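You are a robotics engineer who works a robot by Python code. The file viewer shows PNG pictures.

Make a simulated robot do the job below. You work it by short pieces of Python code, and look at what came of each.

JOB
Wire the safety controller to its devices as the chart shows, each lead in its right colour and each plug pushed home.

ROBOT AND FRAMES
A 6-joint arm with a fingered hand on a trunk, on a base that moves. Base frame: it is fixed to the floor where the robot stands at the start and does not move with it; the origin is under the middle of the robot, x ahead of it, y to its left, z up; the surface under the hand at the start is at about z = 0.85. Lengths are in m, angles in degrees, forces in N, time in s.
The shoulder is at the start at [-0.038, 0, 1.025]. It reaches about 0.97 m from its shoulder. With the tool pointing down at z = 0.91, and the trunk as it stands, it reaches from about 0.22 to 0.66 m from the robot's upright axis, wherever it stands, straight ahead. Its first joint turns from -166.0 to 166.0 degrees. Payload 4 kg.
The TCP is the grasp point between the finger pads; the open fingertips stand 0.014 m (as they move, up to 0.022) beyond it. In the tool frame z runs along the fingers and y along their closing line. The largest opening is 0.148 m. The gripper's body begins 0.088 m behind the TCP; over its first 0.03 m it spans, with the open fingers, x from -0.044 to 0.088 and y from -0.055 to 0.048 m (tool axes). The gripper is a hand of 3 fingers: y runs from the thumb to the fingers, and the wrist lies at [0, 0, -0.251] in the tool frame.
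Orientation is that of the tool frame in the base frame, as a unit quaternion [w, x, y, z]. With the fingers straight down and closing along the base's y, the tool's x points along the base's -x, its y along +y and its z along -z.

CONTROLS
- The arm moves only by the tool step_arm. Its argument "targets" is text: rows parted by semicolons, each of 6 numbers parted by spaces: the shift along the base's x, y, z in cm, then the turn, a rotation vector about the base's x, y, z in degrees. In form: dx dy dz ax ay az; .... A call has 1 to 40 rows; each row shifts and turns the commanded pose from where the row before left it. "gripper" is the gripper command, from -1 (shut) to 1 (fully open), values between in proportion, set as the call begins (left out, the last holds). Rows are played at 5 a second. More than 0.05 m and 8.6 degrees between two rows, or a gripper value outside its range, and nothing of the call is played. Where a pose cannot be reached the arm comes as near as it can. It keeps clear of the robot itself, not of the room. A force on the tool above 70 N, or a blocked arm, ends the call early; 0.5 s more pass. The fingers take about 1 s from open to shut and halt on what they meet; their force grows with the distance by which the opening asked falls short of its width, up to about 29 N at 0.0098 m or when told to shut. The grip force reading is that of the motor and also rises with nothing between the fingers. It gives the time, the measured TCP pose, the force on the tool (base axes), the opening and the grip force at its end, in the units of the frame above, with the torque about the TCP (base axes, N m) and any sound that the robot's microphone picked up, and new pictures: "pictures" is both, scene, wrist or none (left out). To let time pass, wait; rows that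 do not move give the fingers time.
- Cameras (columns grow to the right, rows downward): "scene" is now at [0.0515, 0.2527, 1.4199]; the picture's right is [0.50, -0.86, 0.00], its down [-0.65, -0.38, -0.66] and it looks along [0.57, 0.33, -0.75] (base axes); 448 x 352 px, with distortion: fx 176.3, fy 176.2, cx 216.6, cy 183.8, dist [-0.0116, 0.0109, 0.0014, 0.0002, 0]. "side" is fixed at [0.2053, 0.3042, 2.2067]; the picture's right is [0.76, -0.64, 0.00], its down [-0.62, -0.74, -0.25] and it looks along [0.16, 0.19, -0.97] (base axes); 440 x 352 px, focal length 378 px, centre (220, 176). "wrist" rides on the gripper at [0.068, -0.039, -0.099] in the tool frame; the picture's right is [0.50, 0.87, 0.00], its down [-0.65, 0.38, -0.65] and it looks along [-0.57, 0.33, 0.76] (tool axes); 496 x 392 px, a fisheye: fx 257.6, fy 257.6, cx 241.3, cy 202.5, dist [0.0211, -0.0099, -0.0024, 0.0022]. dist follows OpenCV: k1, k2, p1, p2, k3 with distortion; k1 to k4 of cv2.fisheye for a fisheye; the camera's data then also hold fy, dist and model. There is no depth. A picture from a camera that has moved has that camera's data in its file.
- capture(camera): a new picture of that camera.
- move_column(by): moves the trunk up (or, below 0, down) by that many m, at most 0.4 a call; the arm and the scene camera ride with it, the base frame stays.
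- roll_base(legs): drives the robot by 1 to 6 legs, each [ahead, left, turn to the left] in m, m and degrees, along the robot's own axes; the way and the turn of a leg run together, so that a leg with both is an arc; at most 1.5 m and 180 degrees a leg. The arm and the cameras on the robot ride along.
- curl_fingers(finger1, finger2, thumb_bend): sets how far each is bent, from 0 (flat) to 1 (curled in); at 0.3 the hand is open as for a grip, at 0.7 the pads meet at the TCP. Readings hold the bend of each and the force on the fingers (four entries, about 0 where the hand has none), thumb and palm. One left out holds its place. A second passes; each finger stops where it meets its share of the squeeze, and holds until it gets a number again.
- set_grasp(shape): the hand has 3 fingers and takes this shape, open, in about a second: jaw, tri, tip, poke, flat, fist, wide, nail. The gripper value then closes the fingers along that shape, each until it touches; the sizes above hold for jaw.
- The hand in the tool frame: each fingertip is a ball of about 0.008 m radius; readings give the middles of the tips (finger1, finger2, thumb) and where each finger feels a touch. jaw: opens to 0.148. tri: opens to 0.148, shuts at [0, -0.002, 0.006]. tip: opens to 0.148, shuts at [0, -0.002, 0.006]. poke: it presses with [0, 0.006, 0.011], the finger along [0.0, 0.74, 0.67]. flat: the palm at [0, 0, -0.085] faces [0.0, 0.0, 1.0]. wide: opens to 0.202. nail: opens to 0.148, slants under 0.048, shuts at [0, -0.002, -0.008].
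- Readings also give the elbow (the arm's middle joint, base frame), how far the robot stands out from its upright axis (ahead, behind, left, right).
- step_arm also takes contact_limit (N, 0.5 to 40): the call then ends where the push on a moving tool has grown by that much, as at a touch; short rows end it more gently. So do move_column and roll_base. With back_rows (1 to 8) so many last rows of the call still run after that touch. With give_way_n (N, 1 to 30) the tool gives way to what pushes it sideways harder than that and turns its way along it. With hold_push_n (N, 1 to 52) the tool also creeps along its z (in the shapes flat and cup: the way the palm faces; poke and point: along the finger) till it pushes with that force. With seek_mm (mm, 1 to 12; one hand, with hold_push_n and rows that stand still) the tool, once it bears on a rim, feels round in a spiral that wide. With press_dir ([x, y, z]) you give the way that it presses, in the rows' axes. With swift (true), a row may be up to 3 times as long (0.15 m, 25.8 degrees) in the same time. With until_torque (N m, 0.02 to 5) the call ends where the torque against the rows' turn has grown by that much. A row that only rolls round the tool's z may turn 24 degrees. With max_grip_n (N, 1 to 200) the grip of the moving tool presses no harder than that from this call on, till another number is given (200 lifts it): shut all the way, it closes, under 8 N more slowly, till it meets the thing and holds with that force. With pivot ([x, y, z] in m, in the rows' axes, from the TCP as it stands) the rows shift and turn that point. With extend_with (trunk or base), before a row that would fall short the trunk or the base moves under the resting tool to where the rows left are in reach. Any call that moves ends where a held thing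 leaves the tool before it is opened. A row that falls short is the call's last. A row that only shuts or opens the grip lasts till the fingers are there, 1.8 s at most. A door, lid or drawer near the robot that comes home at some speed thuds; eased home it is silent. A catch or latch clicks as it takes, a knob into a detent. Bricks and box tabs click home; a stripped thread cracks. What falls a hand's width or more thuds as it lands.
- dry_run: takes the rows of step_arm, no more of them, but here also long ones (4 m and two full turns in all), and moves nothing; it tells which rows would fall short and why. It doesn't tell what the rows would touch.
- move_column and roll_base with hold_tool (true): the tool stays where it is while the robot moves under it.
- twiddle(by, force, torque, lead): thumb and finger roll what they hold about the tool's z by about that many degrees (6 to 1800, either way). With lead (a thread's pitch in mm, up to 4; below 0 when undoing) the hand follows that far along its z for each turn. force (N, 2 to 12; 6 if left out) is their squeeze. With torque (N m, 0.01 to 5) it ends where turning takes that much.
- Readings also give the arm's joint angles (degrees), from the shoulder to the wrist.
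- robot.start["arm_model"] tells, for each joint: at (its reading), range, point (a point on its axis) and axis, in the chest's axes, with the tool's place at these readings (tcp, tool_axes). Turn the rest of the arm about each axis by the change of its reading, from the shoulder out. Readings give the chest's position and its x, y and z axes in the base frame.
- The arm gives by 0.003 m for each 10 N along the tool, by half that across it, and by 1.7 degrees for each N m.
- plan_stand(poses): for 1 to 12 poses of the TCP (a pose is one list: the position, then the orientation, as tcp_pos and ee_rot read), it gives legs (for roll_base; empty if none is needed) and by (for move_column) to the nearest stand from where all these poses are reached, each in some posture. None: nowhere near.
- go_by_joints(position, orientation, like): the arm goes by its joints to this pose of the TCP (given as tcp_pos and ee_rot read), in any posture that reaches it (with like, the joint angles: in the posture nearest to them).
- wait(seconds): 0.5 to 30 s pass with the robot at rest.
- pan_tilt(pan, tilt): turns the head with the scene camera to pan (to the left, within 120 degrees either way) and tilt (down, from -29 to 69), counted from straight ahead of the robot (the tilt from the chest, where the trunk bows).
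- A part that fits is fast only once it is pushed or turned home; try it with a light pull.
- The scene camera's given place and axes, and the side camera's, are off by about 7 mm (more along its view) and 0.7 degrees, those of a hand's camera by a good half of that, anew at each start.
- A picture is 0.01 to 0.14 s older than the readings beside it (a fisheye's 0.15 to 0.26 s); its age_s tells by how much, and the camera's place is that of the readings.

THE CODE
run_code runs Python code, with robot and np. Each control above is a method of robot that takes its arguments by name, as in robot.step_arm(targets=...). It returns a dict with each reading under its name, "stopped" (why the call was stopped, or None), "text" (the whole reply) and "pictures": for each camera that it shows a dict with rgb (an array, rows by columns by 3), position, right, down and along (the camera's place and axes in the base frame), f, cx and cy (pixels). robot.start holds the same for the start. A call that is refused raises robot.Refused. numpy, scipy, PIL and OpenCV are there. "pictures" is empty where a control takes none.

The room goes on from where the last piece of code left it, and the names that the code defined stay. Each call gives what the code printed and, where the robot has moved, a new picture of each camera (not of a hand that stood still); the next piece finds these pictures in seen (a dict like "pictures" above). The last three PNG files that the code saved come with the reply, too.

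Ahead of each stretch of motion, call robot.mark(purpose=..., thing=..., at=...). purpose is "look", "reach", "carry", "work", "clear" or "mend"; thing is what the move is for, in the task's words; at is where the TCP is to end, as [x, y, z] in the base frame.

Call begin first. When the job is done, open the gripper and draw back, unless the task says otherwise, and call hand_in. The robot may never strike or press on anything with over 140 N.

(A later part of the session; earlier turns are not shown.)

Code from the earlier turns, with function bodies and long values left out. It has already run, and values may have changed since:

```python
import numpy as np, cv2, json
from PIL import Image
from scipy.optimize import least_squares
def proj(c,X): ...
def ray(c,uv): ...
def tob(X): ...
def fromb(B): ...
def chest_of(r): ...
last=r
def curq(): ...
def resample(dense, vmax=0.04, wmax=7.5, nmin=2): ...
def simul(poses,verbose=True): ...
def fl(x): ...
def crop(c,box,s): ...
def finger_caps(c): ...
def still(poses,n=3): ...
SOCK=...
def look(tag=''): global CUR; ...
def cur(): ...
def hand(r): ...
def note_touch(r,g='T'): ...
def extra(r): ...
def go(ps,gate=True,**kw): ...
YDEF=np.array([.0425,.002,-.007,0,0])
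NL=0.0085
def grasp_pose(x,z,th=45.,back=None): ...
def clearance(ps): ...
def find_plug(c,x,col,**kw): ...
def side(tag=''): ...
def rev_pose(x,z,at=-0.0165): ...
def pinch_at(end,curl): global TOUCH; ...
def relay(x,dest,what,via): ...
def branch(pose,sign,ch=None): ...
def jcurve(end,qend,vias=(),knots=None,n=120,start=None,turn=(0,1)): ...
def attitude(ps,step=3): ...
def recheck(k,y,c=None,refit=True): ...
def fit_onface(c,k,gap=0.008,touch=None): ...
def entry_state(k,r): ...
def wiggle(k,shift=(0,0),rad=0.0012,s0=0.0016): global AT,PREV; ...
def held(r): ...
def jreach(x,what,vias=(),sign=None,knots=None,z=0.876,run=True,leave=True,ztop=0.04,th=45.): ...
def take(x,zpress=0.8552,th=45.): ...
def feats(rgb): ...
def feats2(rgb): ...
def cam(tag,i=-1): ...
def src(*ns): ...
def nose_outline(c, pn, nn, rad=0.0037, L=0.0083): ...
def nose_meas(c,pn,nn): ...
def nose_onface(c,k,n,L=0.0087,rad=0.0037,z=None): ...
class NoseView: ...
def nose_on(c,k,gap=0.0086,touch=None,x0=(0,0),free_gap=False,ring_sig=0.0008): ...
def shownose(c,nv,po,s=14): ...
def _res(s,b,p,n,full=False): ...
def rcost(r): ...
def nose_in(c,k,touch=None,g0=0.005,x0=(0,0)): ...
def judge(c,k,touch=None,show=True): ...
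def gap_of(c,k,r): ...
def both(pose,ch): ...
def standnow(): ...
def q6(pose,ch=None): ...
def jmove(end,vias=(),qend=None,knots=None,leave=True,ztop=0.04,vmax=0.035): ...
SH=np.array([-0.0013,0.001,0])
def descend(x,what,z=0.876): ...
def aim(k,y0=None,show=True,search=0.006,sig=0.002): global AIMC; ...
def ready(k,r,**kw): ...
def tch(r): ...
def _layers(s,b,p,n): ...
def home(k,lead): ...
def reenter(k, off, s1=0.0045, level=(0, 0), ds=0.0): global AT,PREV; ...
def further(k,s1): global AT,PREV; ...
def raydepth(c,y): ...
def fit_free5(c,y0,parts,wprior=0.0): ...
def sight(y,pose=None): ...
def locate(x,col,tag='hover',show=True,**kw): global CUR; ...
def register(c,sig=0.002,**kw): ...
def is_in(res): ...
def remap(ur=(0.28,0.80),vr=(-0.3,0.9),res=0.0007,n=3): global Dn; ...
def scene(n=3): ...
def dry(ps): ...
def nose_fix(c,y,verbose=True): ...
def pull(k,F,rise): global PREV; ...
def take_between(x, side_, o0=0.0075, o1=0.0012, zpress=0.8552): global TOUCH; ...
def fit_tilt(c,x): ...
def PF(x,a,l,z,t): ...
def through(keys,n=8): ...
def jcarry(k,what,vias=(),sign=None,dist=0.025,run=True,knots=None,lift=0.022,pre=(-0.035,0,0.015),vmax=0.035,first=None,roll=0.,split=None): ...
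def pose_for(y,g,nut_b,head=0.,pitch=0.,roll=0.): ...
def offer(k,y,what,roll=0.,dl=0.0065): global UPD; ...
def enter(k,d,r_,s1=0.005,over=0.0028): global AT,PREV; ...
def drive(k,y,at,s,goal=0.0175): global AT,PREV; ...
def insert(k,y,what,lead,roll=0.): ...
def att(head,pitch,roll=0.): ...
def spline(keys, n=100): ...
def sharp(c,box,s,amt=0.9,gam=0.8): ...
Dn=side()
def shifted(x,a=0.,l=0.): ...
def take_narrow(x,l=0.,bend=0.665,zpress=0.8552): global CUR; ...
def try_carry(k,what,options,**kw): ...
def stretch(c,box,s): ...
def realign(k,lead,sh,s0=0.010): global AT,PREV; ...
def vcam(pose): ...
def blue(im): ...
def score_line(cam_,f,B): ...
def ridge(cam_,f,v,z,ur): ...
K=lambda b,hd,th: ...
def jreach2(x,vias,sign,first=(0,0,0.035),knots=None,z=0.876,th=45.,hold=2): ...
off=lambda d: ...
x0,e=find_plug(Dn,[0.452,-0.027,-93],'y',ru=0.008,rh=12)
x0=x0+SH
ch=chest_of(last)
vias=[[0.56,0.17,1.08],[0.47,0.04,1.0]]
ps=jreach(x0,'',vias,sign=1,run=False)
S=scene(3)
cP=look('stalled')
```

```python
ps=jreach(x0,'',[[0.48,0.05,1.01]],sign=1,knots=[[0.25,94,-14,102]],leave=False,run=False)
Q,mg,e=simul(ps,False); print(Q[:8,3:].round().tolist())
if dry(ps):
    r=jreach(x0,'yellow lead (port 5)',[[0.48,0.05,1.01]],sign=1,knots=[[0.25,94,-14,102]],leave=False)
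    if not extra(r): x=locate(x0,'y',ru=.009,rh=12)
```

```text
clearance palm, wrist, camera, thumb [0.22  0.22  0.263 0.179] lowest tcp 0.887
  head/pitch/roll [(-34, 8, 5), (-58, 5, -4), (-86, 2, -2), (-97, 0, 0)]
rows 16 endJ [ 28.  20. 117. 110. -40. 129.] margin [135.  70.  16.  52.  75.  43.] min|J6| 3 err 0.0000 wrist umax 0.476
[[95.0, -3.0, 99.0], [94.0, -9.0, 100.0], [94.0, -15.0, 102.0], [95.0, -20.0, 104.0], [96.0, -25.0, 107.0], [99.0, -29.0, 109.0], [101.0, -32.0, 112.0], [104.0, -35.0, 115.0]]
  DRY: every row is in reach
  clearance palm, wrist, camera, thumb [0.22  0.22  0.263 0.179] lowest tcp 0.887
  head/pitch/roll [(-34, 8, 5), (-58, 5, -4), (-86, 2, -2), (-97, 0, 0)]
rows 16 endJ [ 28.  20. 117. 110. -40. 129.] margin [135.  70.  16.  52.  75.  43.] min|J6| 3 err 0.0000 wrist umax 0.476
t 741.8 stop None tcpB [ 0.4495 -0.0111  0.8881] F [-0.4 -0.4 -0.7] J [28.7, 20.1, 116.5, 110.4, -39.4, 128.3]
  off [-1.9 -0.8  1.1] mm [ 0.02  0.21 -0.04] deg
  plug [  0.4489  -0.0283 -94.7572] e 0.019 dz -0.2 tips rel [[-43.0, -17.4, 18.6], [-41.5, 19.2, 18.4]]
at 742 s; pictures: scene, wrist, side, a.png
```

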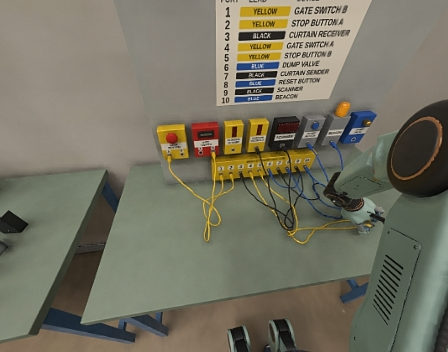

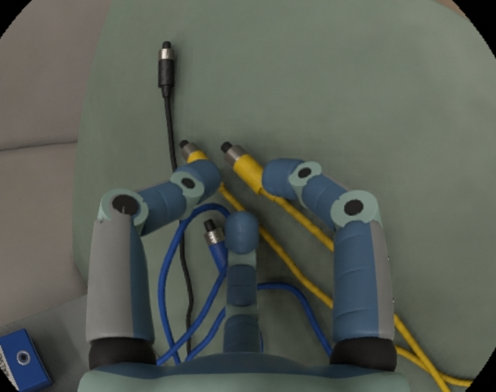

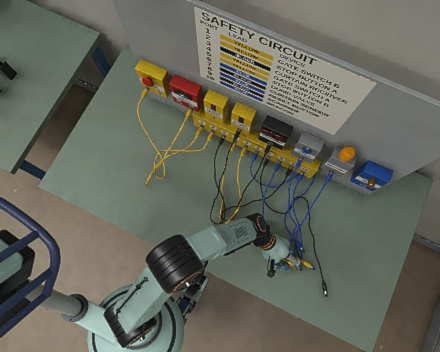

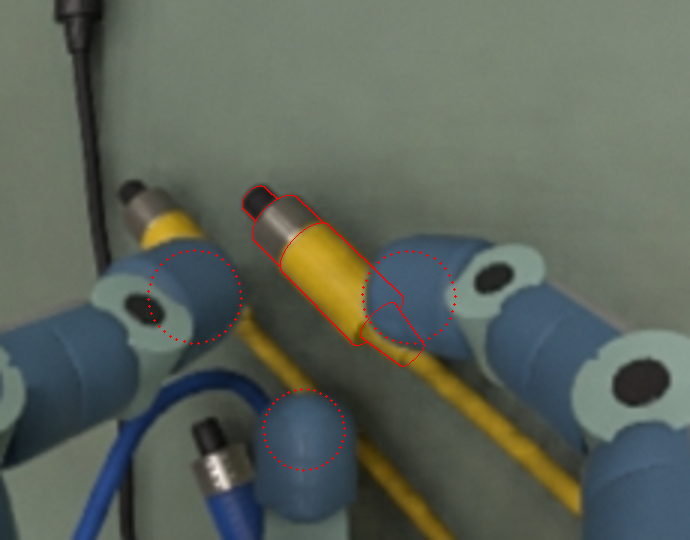

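```python
r=take(shifted(x,0,-0.003)); print(held(r))
what='yellow lead (port 5) to stop button B'
for vias in ([[0.44,0.03,0.95],[0.46,0.18,0.99],[0.50,0.40,1.01],[0.57,0.58,1.055]],[[0.45,0.03,0.95],[0.49,0.18,1.0],[0.53,0.40,1.02],[0.58,0.58,1.055]]):
    for kn in(None,[[0.55,122,-58,122]]):
        ps=jcarry('stopB',what,vias=vias,sign=1,knots=kn,run=False,roll=15.,vmax=0.03); dry(ps)
```

```text
t 743.5 stop None tcpB [ 0.4456 -0.0095  0.8683] F [ 0.1 -0.4  7.3] J [29.1, 21.3, 119.7, 101.6, -36.0, 135.7]
  off [-1.8  1.   2.1] mm [-0.12 -0.42  0.16] deg
  pressed [2.6, 1.6] stop None
open 0.0117 grip 2.8 bend [0.7, 0.69, 0.63] ff [3.2, 3.3, 0.0, 0.1, 0.0, 0.1] tips [[0.0097, 0.0042, 0.0043], [-0.0101, 0.0041, 0.0043], [0.0, -0.021, 0.0057]] touch [[0.0028, 0.0043, 0.005], [-0.0043, 0.004, 0.005], None] tq [0.03, 0.01, -0.02]
open 0.0079 grip 8.1 bend [0.71, 0.71, 0.63] ff [8.0, 8.5, 0.0, 0.0, 0.0, 0.0] tips [[0.0081, -0.0002, 0.0044], [-0.0086, 0.0004, 0.003], [0.0, -0.021, 0.0057]] touch [[0.0029, 0.0008, 0.005], [-0.0036, 0.0005, 0.005], None] tq [-0.02, -0.03, 0.0]
True
  clearance palm, wrist, camera, thumb [0.094 0.194 0.088 0.046] lowest tcp 0.879
  head/pitch/roll [(-94, 0, 0), (-88, 0, 3), (-76, -1, 5), (-62, -3, 6), (-46, -5, 8), (-32, -6, 10), (-18, -6, 12), (-8, -4, 14), (-1, -2, 15), (0, 0, 15), (0, 0, 14)]
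rows 33 endJ [-29.   8. 104. 129. -18.  77.] margin [131.  64.   5.  35.  79.  39.] min|J6| 18 err 0.0000 wrist umax 0.501
  DRY: every row is in reach
  clearance palm, wrist, camera, thumb [0.094 0.194 0.088 0.046] lowest tcp 0.879
  head/pitch/roll [(-94, 0, 0), (-95, 4, 1), (-90, 5, 0), (-80, 3, 0), (-69, 0, 1), (-58, -3, 2), (-46, -6, 5), (-31, -8, 10), (-14, -6, 14), (-1, 0, 15), (0, 0, 14)]
rows 33 endJ [-29.   8. 104. 129. -18.  77.] margin [125.  77.  16.  35.  57.  39.] min|J6| 18 err 0.0000 wrist umax 0.501
  DRY: every row is in reach
  clearance palm, wrist, camera, thumb [0.094 0.194 0.088 0.046] lowest tcp 0.879
  head/pitch/roll [(-94, 0, 0), (-87, 0, 4), (-75, -1, 6), (-61, -2, 8), (-46, -4, 9), (-31, -5, 11), (-18, -5, 13), (-7, -3, 14), (0, -1, 15), (0, 0, 15), (0, 0, 15)]
rows 32 endJ [-29.   8. 104. 129. -18.  77.] margin [132.  68.  10.  35.  79.  39.] min|J6| 18 err 0.0000 wrist umax 0.501
  DRY: every row is in reach
  clearance palm, wrist, camera, thumb [0.094 0.194 0.088 0.046] lowest tcp 0.880
  head/pitch/roll [(-94, 0, 0), (-95, 4, 1), (-89, 5, 2), (-81, 3, 2), (-70, 0, 3), (-59, -3, 4), (-45, -6, 7), (-27, -8, 11), (-10, -4, 15), (0, 0, 14), (0, 0, 14)]
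rows 32 endJ [-29.   8. 104. 129. -18.  77.] margin [127.  80.  22.  35.  57.  40.] min|J6| 18 err 0.0000 wrist umax 0.501
  DRY: every row is in reach
at 745 s; pictures: scene, wrist, side
```

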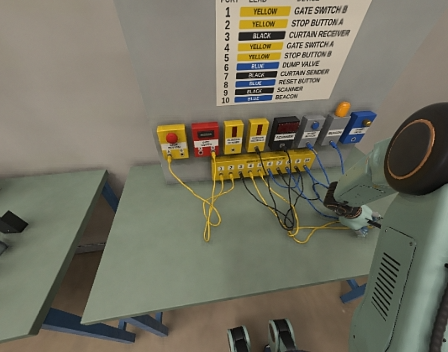

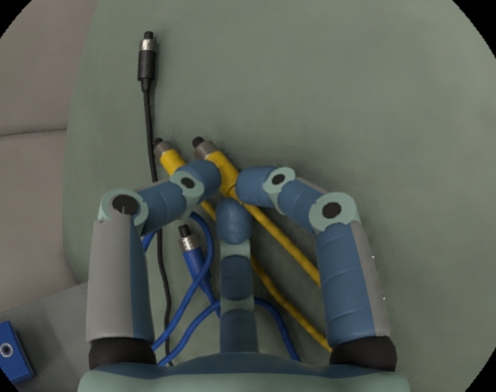

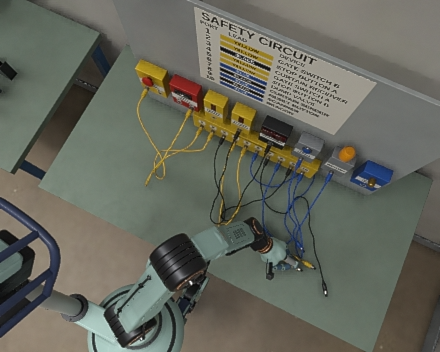

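```python
PS=jcarry('stopB',what,vias=[[0.445,0.03,0.95],[0.475,0.18,1.0],[0.51,0.40,1.02],[0.57,0.58,1.055]],sign=1,run=False,roll=15.,vmax=0.03)
i=int(np.argmin([abs(tob(p)[1]-0.47) for p,R in PS])); print(i,tob(PS[i][0]))
robot.mark(purpose="carry",thing=what,at=fl(PS[-1][0]))
r=go(PS[:i+1]+[PS[i]]*2); hand(r); print(tob(r['mean force']))
remap(ur=(0.32,0.78),vr=(-0.22,0.65),res=0.0006,n=1); c=look('carry yD'); Image.fromarray(sharp(c,(150,0,496,392),3)).save('b.png')
```

```text
clearance palm, wrist, camera, thumb [0.094 0.194 0.088 0.046] lowest tcp 0.880
  head/pitch/roll [(-94, 0, 0), (-87, 0, 3), (-75, -1, 6), (-60, -2, 8), (-45, -4, 9), (-30, -5, 11), (-16, -5, 13), (-6, -3, 15), (0, -1, 15), (0, 0, 15), (0, 0, 15)]
rows 32 endJ [-29.   8. 104. 129. -18.  77.] margin [131.  65.   8.  35.  79.  40.] min|J6| 18 err 0.0000 wrist umax 0.501
18 [0.5246 0.4651 1.0311]
rows 21 endJ [-24. -16. 134. 121. -24.  94.] margin [135.  65.   8.  43.  79.  40.] min|J6| 24 err 0.0000 wrist umax 0.459
t 749.7 stop None tcpB [0.5238 0.4634 1.0317] F [-0.5 -1.  -0.1] J [-23.8, -16.4, 134.4, 120.3, -23.8, 94.6]
  off [-0.8 -1.7  0.6] mm [-0.33 -0.04 -0.11] deg
open 0.0078 grip 7.9 bend [0.71, 0.71, 0.63] ff [7.7, 7.6, 0.1, 0.1, 0.1, 0.0] tips [[0.0081, -0.0002, 0.0044], [-0.0096, 0.001, 0.0033], [0.0, -0.021, 0.0057]] touch [[0.0026, 0.0009, 0.0041], [-0.0036, 0.0016, 0.0053], None] tq [0.01, 0.03, 0.04]
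[ 0.6893  0.2563 -0.39  ]
at 750 s; pictures: scene, wrist, side, a.png, b.png
```

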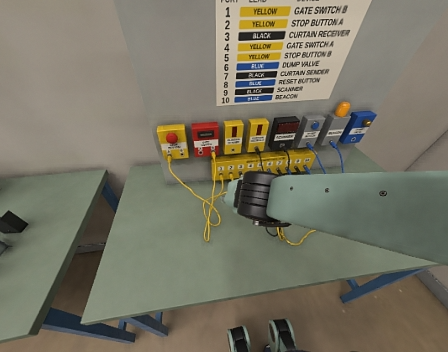

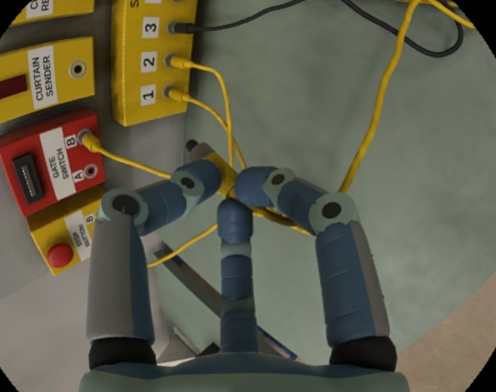

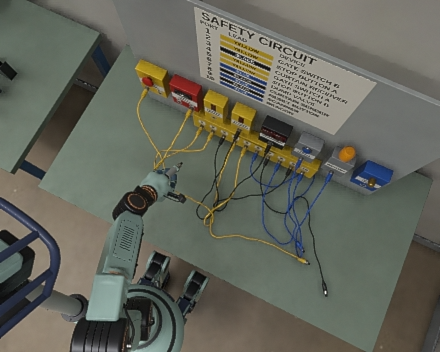

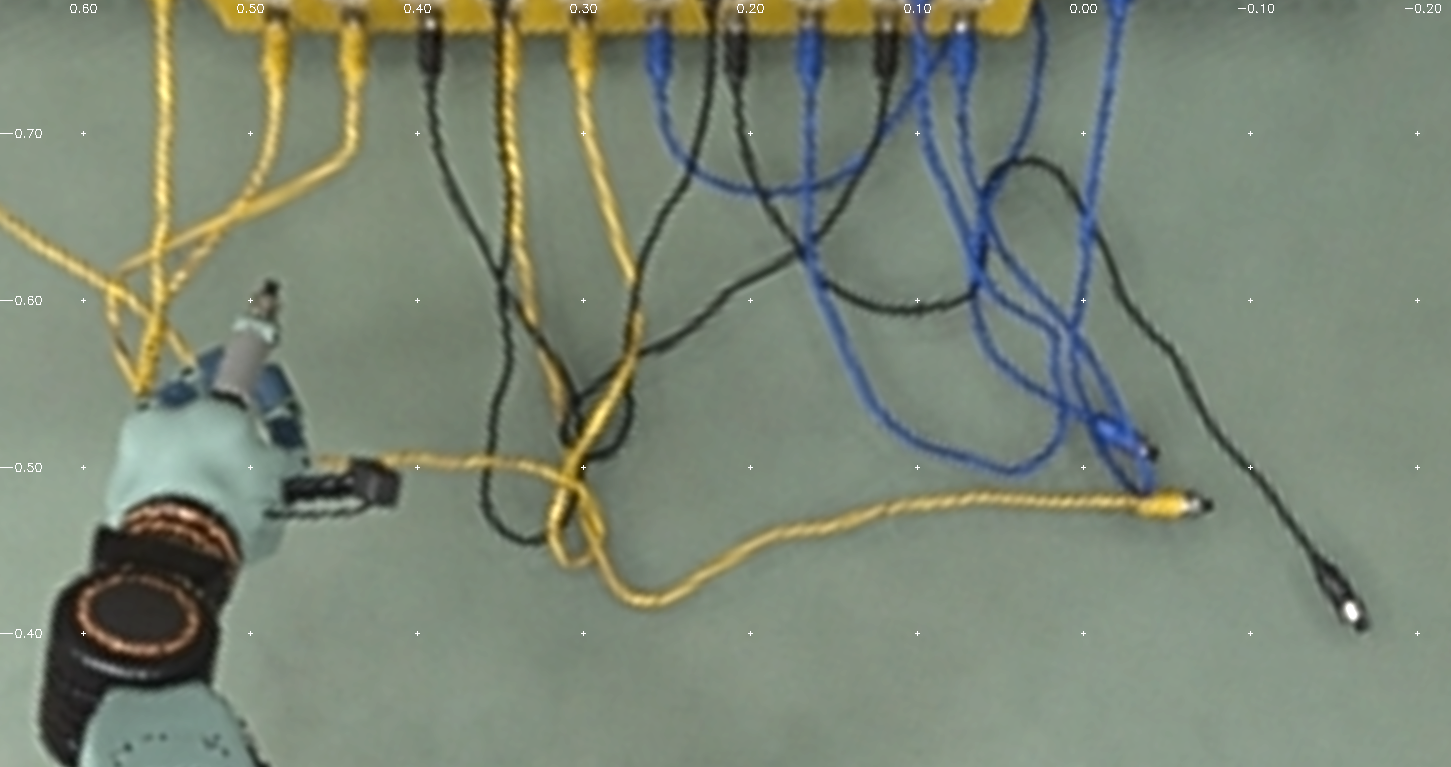

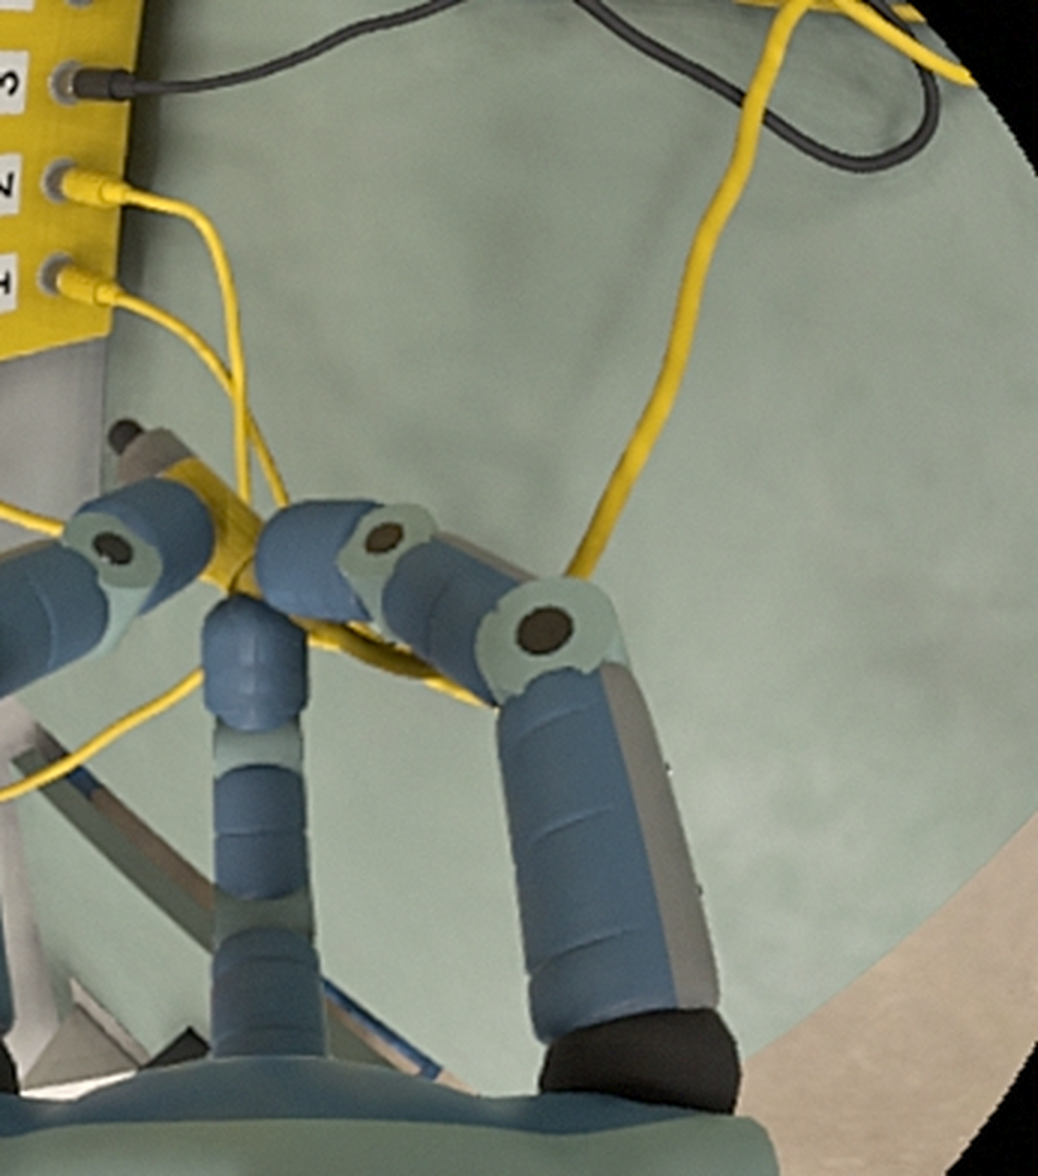

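```python
j=int(np.argmin([abs(tob(p)[0]-0.61) for p,R in PS])); print(j,tob(PS[j][0]))
r=go(still(resample(through([cur()]+PS[i+1:j+1],4),vmax=0.022,wmax=6),3)); hand(r); print(tob(r['mean force']))
remap(ur=(0.32,0.78),vr=(-0.12,0.75),res=0.0006,n=1); c=look('carry yD2'); Image.fromarray(sharp(c,(150,0,496,392),3)).save('b.png')
```

```text
24 [0.6105 0.6125 1.0598]
rows 13 endJ [-32.  -1. 114. 126. -19.  82.] margin [131.  68.  14.  38.  91.  78.] min|J6| 19 err 0.0000 wrist umax 0.437
t 752.3 stop None tcpB [0.6115 0.6132 1.0607] F [-0.1 -0.3 -0.4] J [-32.2, -1.0, 114.7, 125.9, -18.9, 82.2]
  off [0.9 0.7 0.9] mm [ 0.4  -0.18 -0.09] deg
open 0.008 grip 7.7 bend [0.71, 0.7, 0.63] ff [7.8, 8.0, 0.1, 0.0, 0.1, 0.0] tips [[0.0081, -0.0002, 0.0044], [-0.0084, 0.0021, 0.0037], [0.0, -0.021, 0.0057]] touch [[0.0035, 0.0011, 0.0052], [-0.0039, 0.001, 0.0055], None] tq [0.0, -0.04, 0.06]
[ 0.0273 -0.0125 -0.41  ]
at 752 s; pictures: scene, wrist, side, a.png, b.png
```

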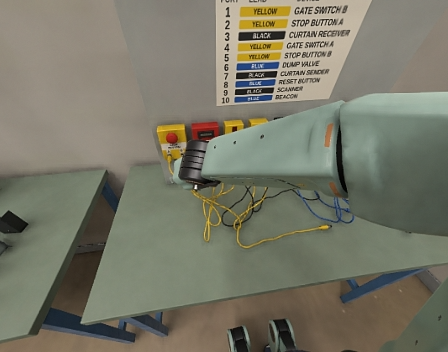

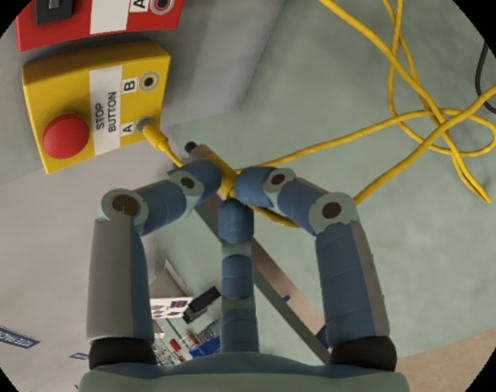

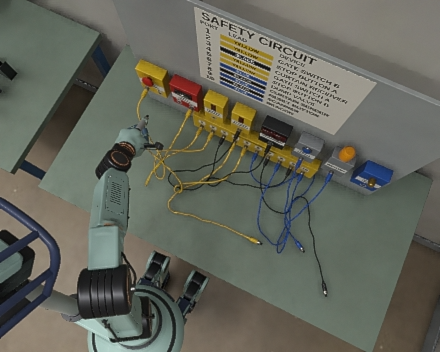

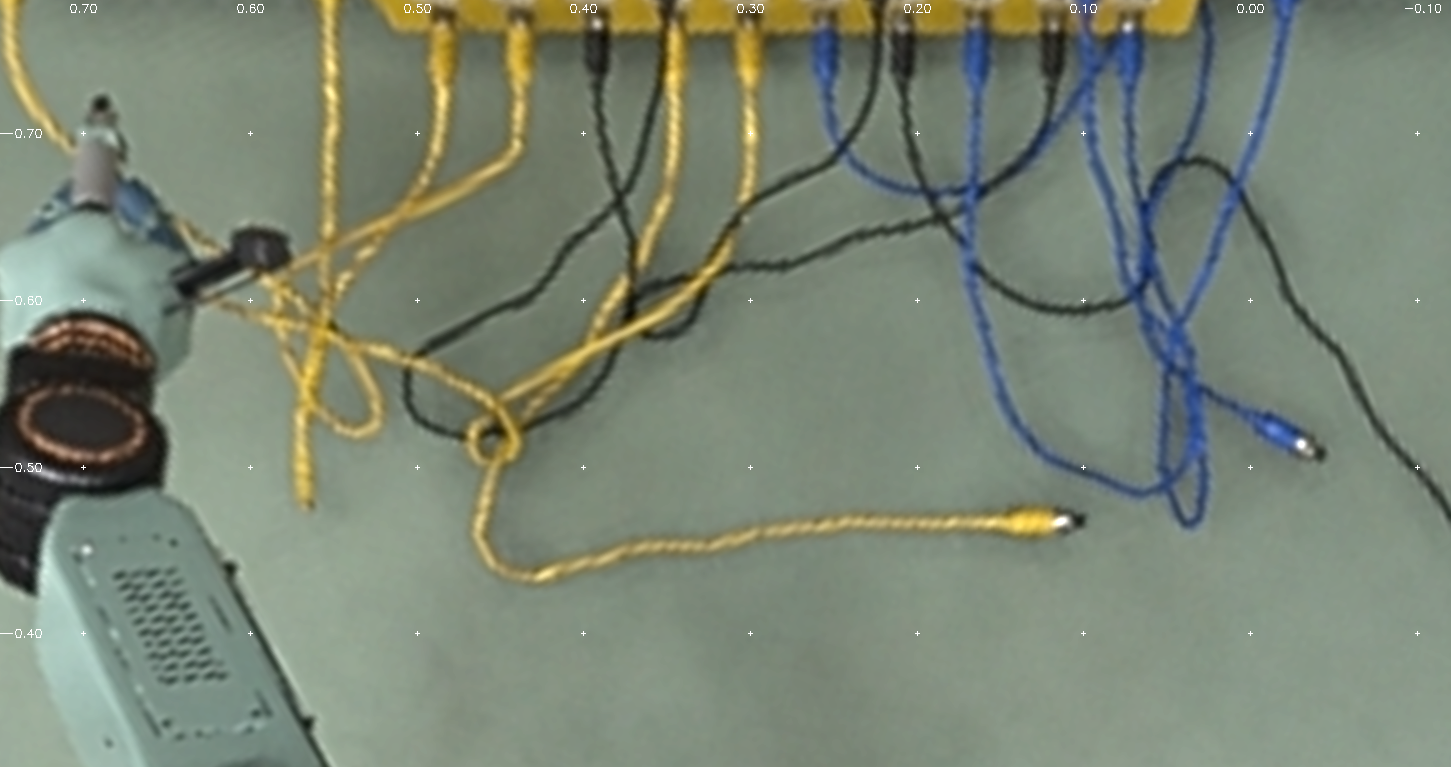

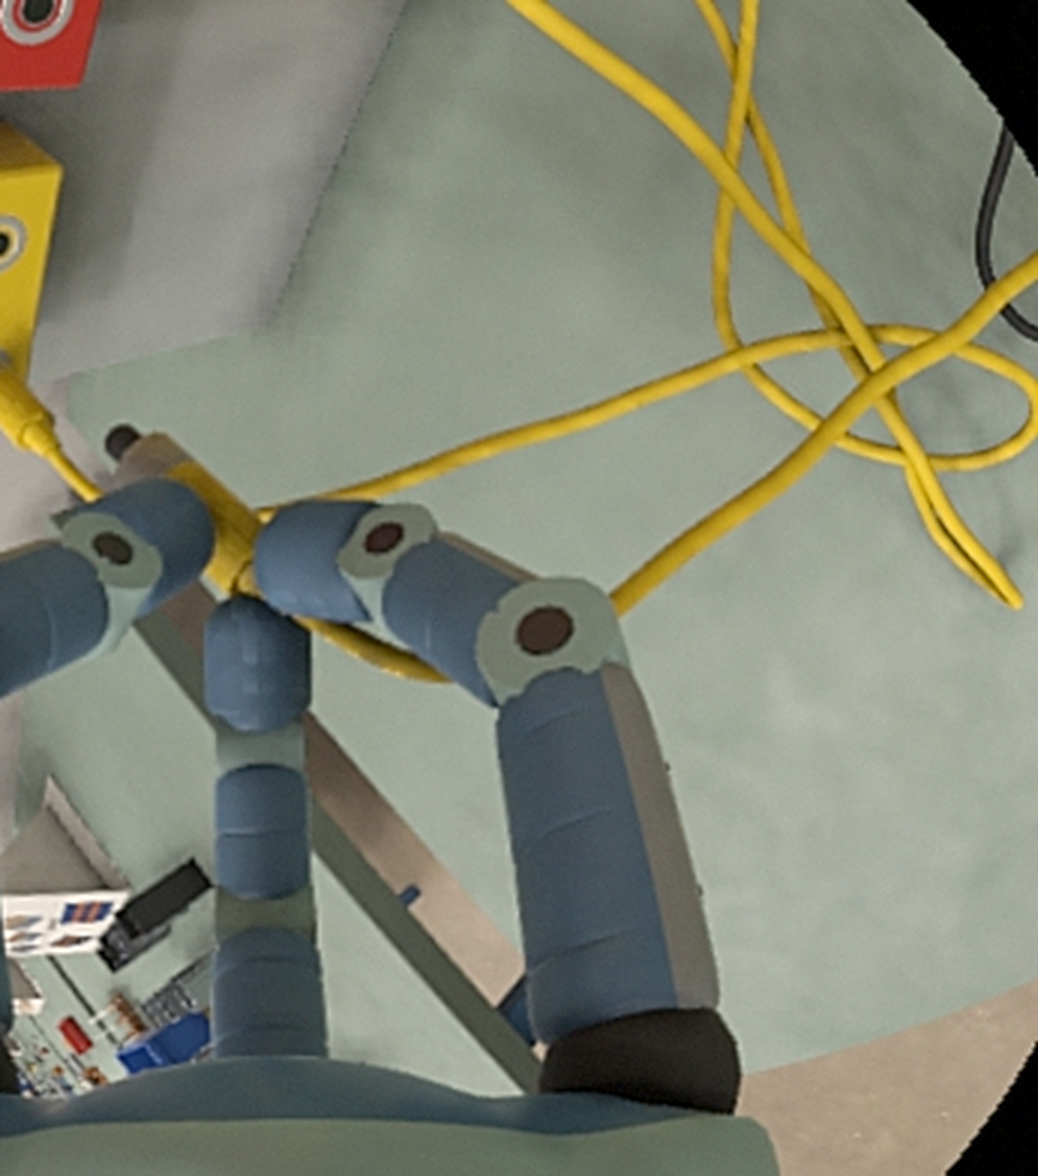

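```python
r=go(still(resample(through([cur()]+PS[j+1:],4),vmax=0.022,wmax=6),4)); hand(r); note_touch(r); print(tob(r['mean force']))
y,r=ready('stopB',r)
```

```text
rows 9 endJ [-29.   8. 104. 129. -18.  77.] margin [132.  84.  34.  35.  96.  91.] min|J6| 18 err 0.0000 wrist umax 0.501
t 754.2 stop None tcpB [0.6781 0.6206 1.0474] F [-0.5 -0.6 -0.9] J [-29.0, 8.1, 104.5, 128.4, -17.4, 76.6]
  off [-0.3 -1.7  1.3] mm [-0.02 -0.07 -0.01] deg
open 0.008 grip 7.8 bend [0.71, 0.7, 0.63] ff [7.9, 7.9, 0.1, 0.0, 0.0, 0.0] tips [[0.0081, -0.0002, 0.0044], [-0.0084, 0.0021, 0.0037], [0.0, -0.021, 0.0057]] touch [[0.0026, 0.0012, 0.0055], [-0.0042, 0.0011, 0.0047], None] tq [-0.02, -0.01, 0.02]
[-0.2082 -0.1906 -0.14  ]
  panel shift [-2.   0.   3.3] {'stopB': 0.0}
  in hand: nut [43.2  4.4 -5.6] yaw,pitch [4.5 1. ] ahead of touch 40.5 axis off touch [ 0.4 -1.9] tip [51.7  5.1 -5.5] e 0.023
  nose off px [-0.18 -0.04 -0.11] -> mm side, along [0.06 0.12] n 21 res 0.08
  y [43.4  4.5 -5.6] [4.6 1.1] tip-socket [-25.1   3.4   2.8] dir [0.997 0.072 0.038] nut-tips [41.2  4.3 -2.1]
at 754 s; pictures: scene, wrist, side, a.png
```

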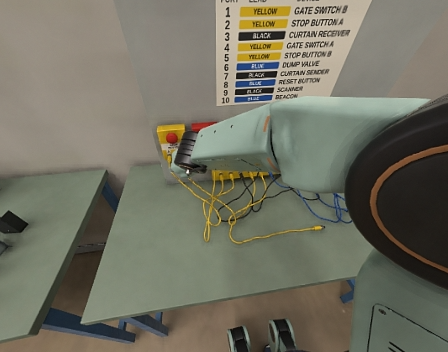

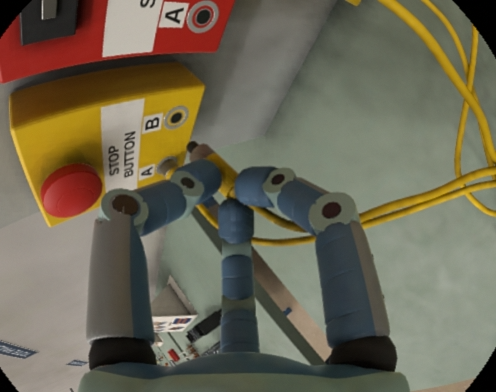

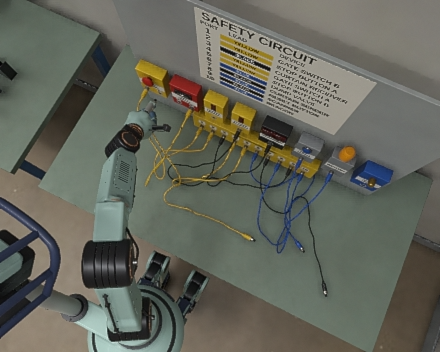

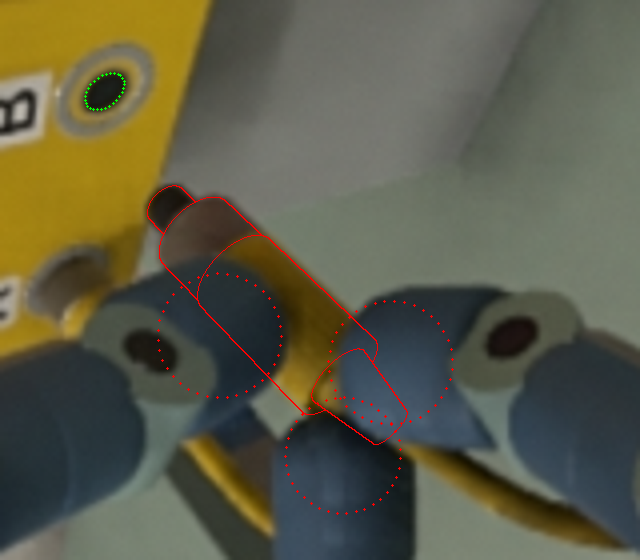

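```python
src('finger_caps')
views=[cam('aim stopA'),cam('pull stopA'),cam('aim stopB'),cam('carry yD2'),cam('aim gateB'),cam('offer gateB')]
g=np.arange(-0.045,0.0451,0.0015); uu,vv,zz=np.meshgrid(np.arange(0.70,0.752,0.0015),0.652+g,1.11+g,indexing='ij'); B=np.c_[uu.ravel(),vv.ravel(),zz.ravel()]; X=fromb(B); keep_=np.ones(len(B),bool)
for c in views:
    a=c['rgb'].astype(float); red=(a[...,0]>1.7*a[...,1]+5)&(a[...,0]>1.7*a[...,2]); red=cv2.dilate(red.astype(np.uint8),np.ones((5,5)))>0
    hm=np.zeros(red.shape,np.uint8); hm[160:,85:390]=1
    uv=np.round(proj(c,X)).astype(int); ins=(uv[:,0]>=0)&(uv[:,0]<496)&(uv[:,1]>=0)&(uv[:,1]<392); uv=np.clip(uv,0,[495,391])
    keep_&=(~ins)|red[uv[:,1],uv[:,0]]|(hm[uv[:,1],uv[:,0]]>0)
MB=B[keep_]; print(len(MB),MB.min(0).round(3),MB.max(0).round(3))
c=cam('aim stopB'); caps=[(c['R'].T@(a-c['tcp']),c['R'].T@(b-c['tcp'])) for a,b in finger_caps(c)]
for ro in(0,15,20,25):
    p,R=pose_for(y,'T',SOCK['stopB']+[0.004,0,0.004],roll=ro); dm=[]
    for a,b in caps:
        P=np.array([tob(p+R@(a+(b-a)*t)) for t in np.linspace(0,1,12)]); dm.append(np.linalg.norm(P[:,None]-MB[None],axis=2).min()-0.0105)
    print(ro,np.round(dm,3))
```

```text
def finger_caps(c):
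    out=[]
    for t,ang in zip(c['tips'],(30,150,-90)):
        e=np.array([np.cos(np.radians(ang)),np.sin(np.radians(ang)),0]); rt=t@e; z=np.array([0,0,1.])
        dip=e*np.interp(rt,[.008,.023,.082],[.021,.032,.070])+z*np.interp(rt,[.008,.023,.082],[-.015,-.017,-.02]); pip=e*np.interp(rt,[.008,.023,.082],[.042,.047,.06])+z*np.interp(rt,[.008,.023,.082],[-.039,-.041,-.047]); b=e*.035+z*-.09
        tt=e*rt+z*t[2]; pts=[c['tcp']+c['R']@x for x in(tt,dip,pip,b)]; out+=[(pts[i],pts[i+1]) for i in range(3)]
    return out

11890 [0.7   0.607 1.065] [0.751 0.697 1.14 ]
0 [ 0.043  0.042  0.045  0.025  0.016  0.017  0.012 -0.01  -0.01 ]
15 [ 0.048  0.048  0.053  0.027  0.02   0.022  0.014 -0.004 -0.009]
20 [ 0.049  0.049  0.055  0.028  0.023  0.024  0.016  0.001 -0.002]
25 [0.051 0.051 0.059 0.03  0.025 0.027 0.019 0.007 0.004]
at 754 s; pictures: none, as the robot has not moved
```

```python
from scipy import ndimage as ndi
obs=[]; ims=[]
for tag,seed in(('pull stopA',(150,55)),('aim stopB',(70,190)),('carry yD2',(65,135)),('aim gateB',(62,272)),('offer gateB',(66,291))):
    c=cam(tag); a=c['rgb'].astype(float); red=(a[...,0]>1.9*a[...,1])&(a[...,0]>1.6*a[...,2]); lab,n=ndi.label(red); m=ndi.binary_fill_holes(lab==lab[seed[1],seed[0]])
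    ct=max(cv2.findContours(m.astype(np.uint8),cv2.RETR_EXTERNAL,cv2.CHAIN_APPROX_NONE)[0],key=len)[:,0].astype(float); ct=ct[ct[:,1]>2][::3]
    obs.append((tob(c['position']),tob(ray(c,ct)))); ims.append(crop(c,(seed[0]-65,max(0,seed[1]-65),seed[0]+65,max(0,seed[1]-65)+130),2))
Image.fromarray(np.hstack(ims)).save('a.png')
def resid(p):
    sc=np.array([p[4],p[3],p[3]]); out=[]
    for o,d_ in obs:
        o2=(o-p[:3])/sc; d2_=d_/sc; d2_=d2_/np.linalg.norm(d2_,axis=1)[:,None]; out.append((np.linalg.norm(np.cross(o2,d2_),axis=1)-1)*p[3])
    return np.concatenate(out)
s_=least_squares(resid,[0.735,0.652,1.11,0.02,0.012],x_scale=1e-3,loss='soft_l1',f_scale=0.001); pm=s_.x; print(pm.round(4),np.std(s_.fun).round(4),SOCK['stopB'])
ph,tt=np.meshgrid(np.linspace(0,2*np.pi,40),np.linspace(0,np.pi,20)); MB=pm[:3]+np.c_[pm[4]*np.cos(tt).ravel(),pm[3]*(np.sin(tt)*np.cos(ph)).ravel(),pm[3]*(np.sin(tt)*np.sin(ph)).ravel()]
for ro in(0,15,20,25):
    p,R=pose_for(y,'T',SOCK['stopB']+[0.004,0,0.004],roll=ro); dm=[]
    for a,b in caps:
        P=np.array([tob(p+R@(a+(b-a)*t)) for t in np.linspace(0,1,12)]); dm.append(np.linalg.norm(P[:,None]-MB[None],axis=2).min()-0.0105)
    print(ro,np.round(dm,3),both((p,R),ch))
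```

```text
[0.7428 0.649  1.1182 0.0199 0.0107] 0.0012 [0.7546 0.6248 1.0411]
0 [0.054 0.061 0.081 0.049 0.05  0.062 0.017 0.009 0.009] [-33, 17, 89, -53, 38, -109] | [127, -38, 71] 
15 [0.056 0.065 0.087 0.047 0.047 0.056 0.024 0.02  0.021] [-28, 13, 95, -42, 24, -111] | [138, -24, 69] 
20 [0.056 0.067 0.089 0.046 0.046 0.055 0.027 0.025 0.026] [-26, 12, 97, -36, 19, -114] | [144, -19, 66] 
25 [0.056 0.068 0.092 0.045 0.045 0.054 0.03  0.029 0.031] [-25, 12, 98, -26, 14, -121] | [154, -14, 59]
at 754 s; pictures: a.png
```

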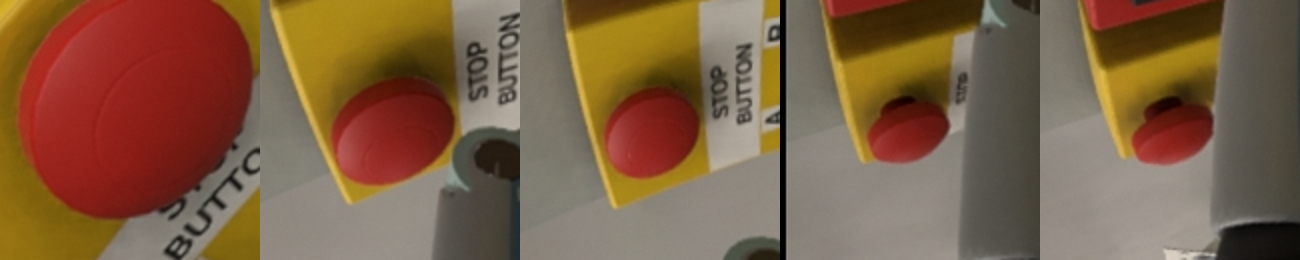

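```python
ok,res=insert('stopB',y,what,'yD',roll=15.); print(ok,res)
```

```text
rows 8 endJ [-29.  11.  98. 136. -23.  71.] margin [135.  93.  44.  28.  92.  97.] min|J6| 19 err 0.0000 wrist umax 0.525
t 755.9 stop None tcpB [0.698  0.6185 1.0494] F [-1.   0.1  0.7] J [-28.8, 11.1, 98.4, 134.9, -22.8, 72.7]
  off [-0.6  0.1 -1.1] mm [-0.18 -0.24  0.05] deg
  F [-0.3 -0.4 -0.7]
  panel shift [-2.3  0.6  2.4] {'stopB': 0.0}
  tip-socket [-5.2 -3.4  3.6] off the sight line: by the earlier fit [ 1.53 -0.96] seen now [ 1.21 -0.83] ring [ 0.8 -0.7] cost 0.321
t 758.2 stop None tcpB [0.7072 0.6208 1.0458] F [-4.4 -0.6  0.1] J [-28.5, 12.7, 96.4, 136.0, -22.9, 71.4]
  off [-0.1 -2.1 -1.1] mm [ 0.04 -0.05  0.2 ] deg
  force [-4.1 -0.3 -0.1] [9.0, 9.7]
  on rim: ring [ 0.8 -0.6] nose off [-1.81  0.3 ] cost 0.526 | in hole: gap 6.4 cost 0.468
t 760.6 stop None tcpB [0.7172 0.6205 1.0506] F [-10.1  -1.   -1.1] J [-27.9, 13.9, 93.7, 139.9, -24.0, 67.2]
  off [-2.6 -1.5  0.7] mm [0.06 0.52 0.13] deg
  push 10.1 N snap [11.6, 10.6, 0.0, 0.1, 0.1, 0.0]
t 761.9 stop None tcpB [0.7118 0.6223 1.0441] F [ 3.5 -0.5 -0.8] J [-28.3, 13.3, 95.5, 136.7, -23.0, 70.6]
  off [ 1.6 -0.8 -1.8] mm [0.02 0.08 0.11] deg
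  pull 3.4 N None
  HOME
True (array([-0.0018,  0.0003]), np.float64(0.006350807601667925), 0.5258900861697501, 0.46770168989508354, np.float64(4.12969259768432))
at 762 s; pictures: scene, wrist, side, c.png, a.png
```

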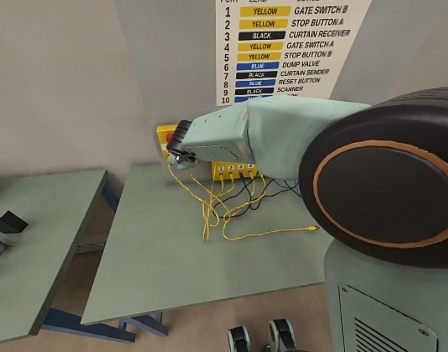

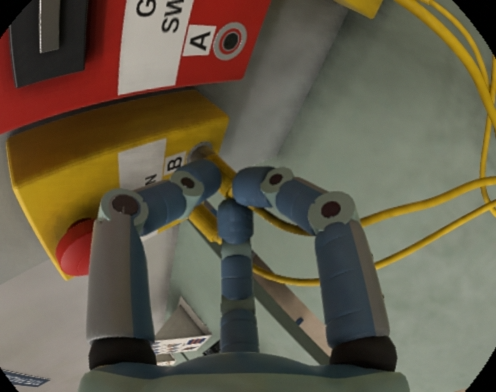

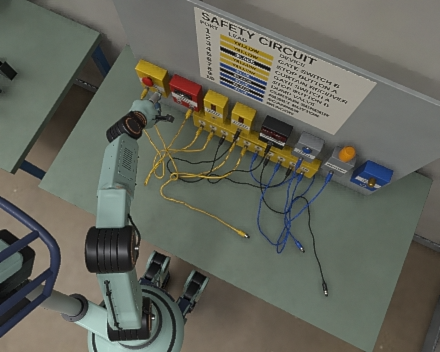

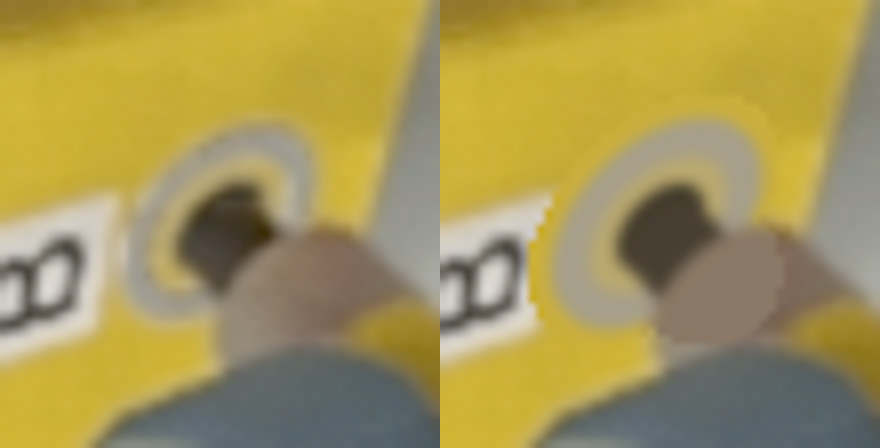

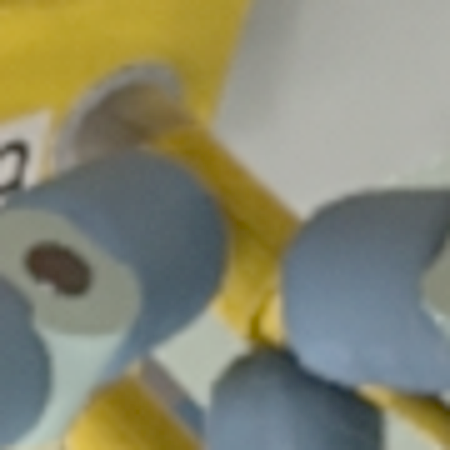

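```python
remap(ur=(0.36,0.78),vr=(-0.2,0.65),res=0.0006,n=4)
x0,e=find_plug(Dn,[0.46,0.183,-93],'y',ru=0.02,rh=16); x0=x0+SH; print(x0,e)
ch=chest_of(last); print(both(grasp_pose(x0,0.876),ch))
vias=[[0.56,0.50,1.06],[0.48,0.30,0.99]]
ps=jreach(x0,'',vias,sign=1,run=False); dry(ps)
```

```text
[  0.4701   0.1794 -95.1242] 0.025449551474769704
[-1, 15, 124, -60, 55, -37] | [120, -55, 143] 
  clearance palm, wrist, camera, thumb [0.058 0.157 0.057 0.012] lowest tcp 0.887
  head/pitch/roll [(-4, -2, 14), (-10, -5, 16), (-28, -9, 14), (-52, -10, 10), (-80, -5, 4), (-95, 0, 0), (-95, 0, 0)]
rows 25 endJ [ -1.  15. 124. 120. -55. 143.] margin [131.  70.  15.  26.  59.  29.] min|J6| 23 err 0.0000 wrist umax 0.539
  DRY: every row is in reach
at 762 s; pictures: scene, wrist, side, a.png
```

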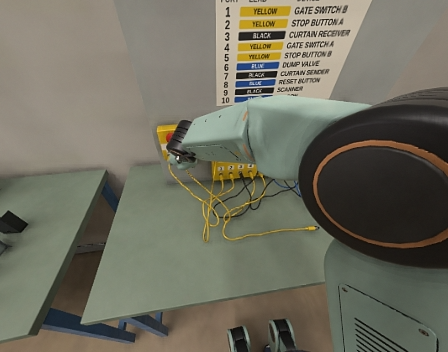

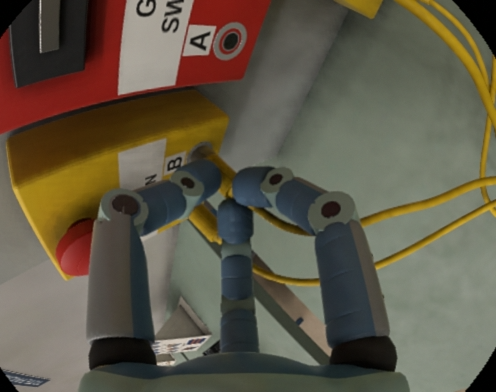

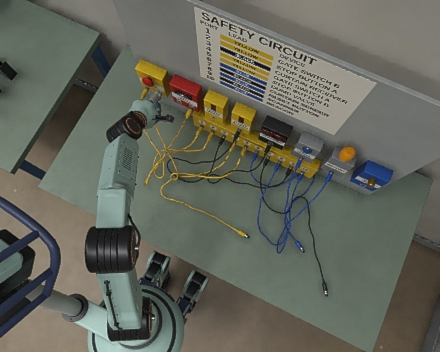

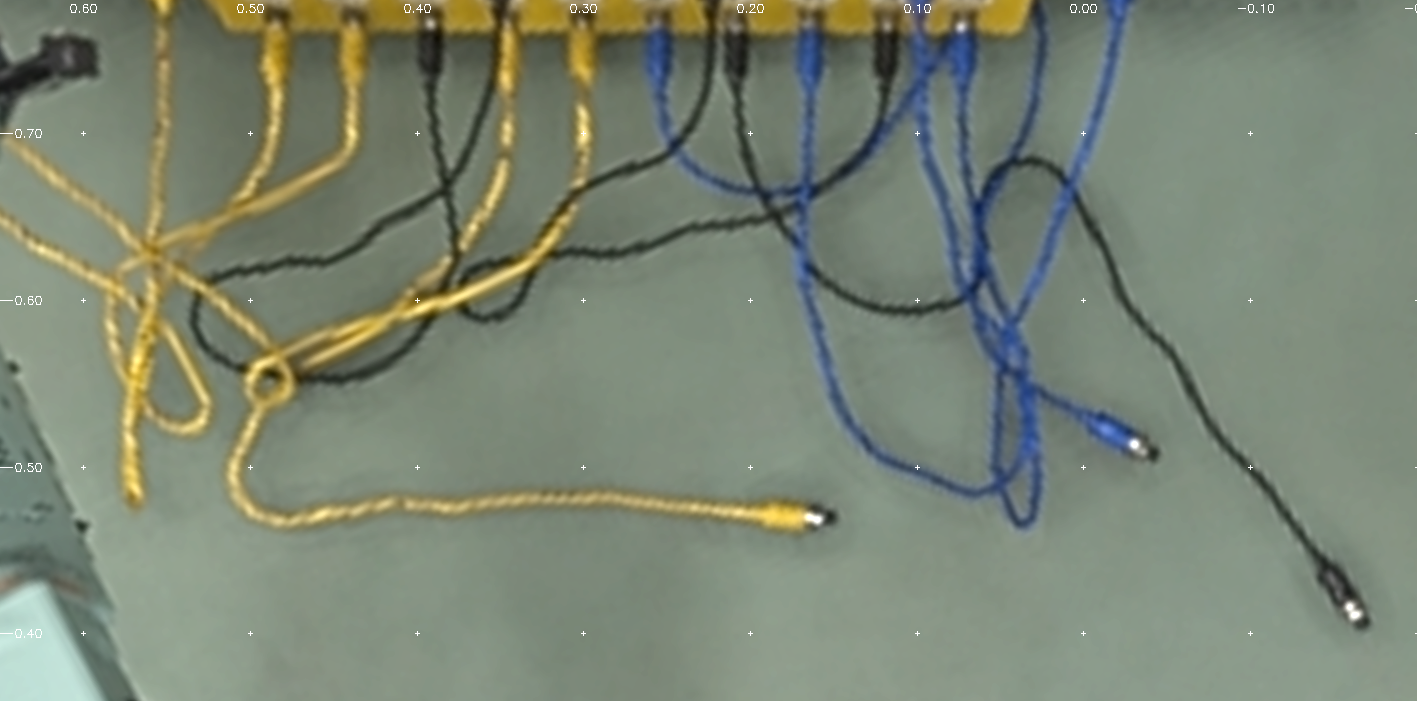

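```python
r=jreach(x0,'yellow lead (port 4)',vias,sign=1)
if not extra(r): x=locate(x0,'y',ru=.009,rh=12)
```

```text
clearance palm, wrist, camera, thumb [0.058 0.157 0.057 0.012] lowest tcp 0.887
  head/pitch/roll [(-4, -2, 14), (-10, -5, 16), (-28, -9, 14), (-52, -10, 10), (-80, -5, 4), (-95, 0, 0), (-95, 0, 0)]
rows 25 endJ [ -1.  15. 124. 120. -55. 143.] margin [131.  70.  15.  26.  59.  29.] min|J6| 23 err 0.0000 wrist umax 0.539
t 767.0 stop None tcpB [0.47   0.1965 0.8869] F [0.9 0.3 0.1] J [-0.3, 15.1, 124.2, 120.2, -54.5, 142.3]
  off [-1.6 -0.4 -0.1] mm [ 0.04  0.01 -0.17] deg
  plug [  0.4715   0.1785 -94.2968] e 0.020 dz -0.1 tips rel [[-41.6, -19.0, 17.7], [-41.5, 16.9, 17.7]]
at 767 s; pictures: scene, wrist, side, a.png
```

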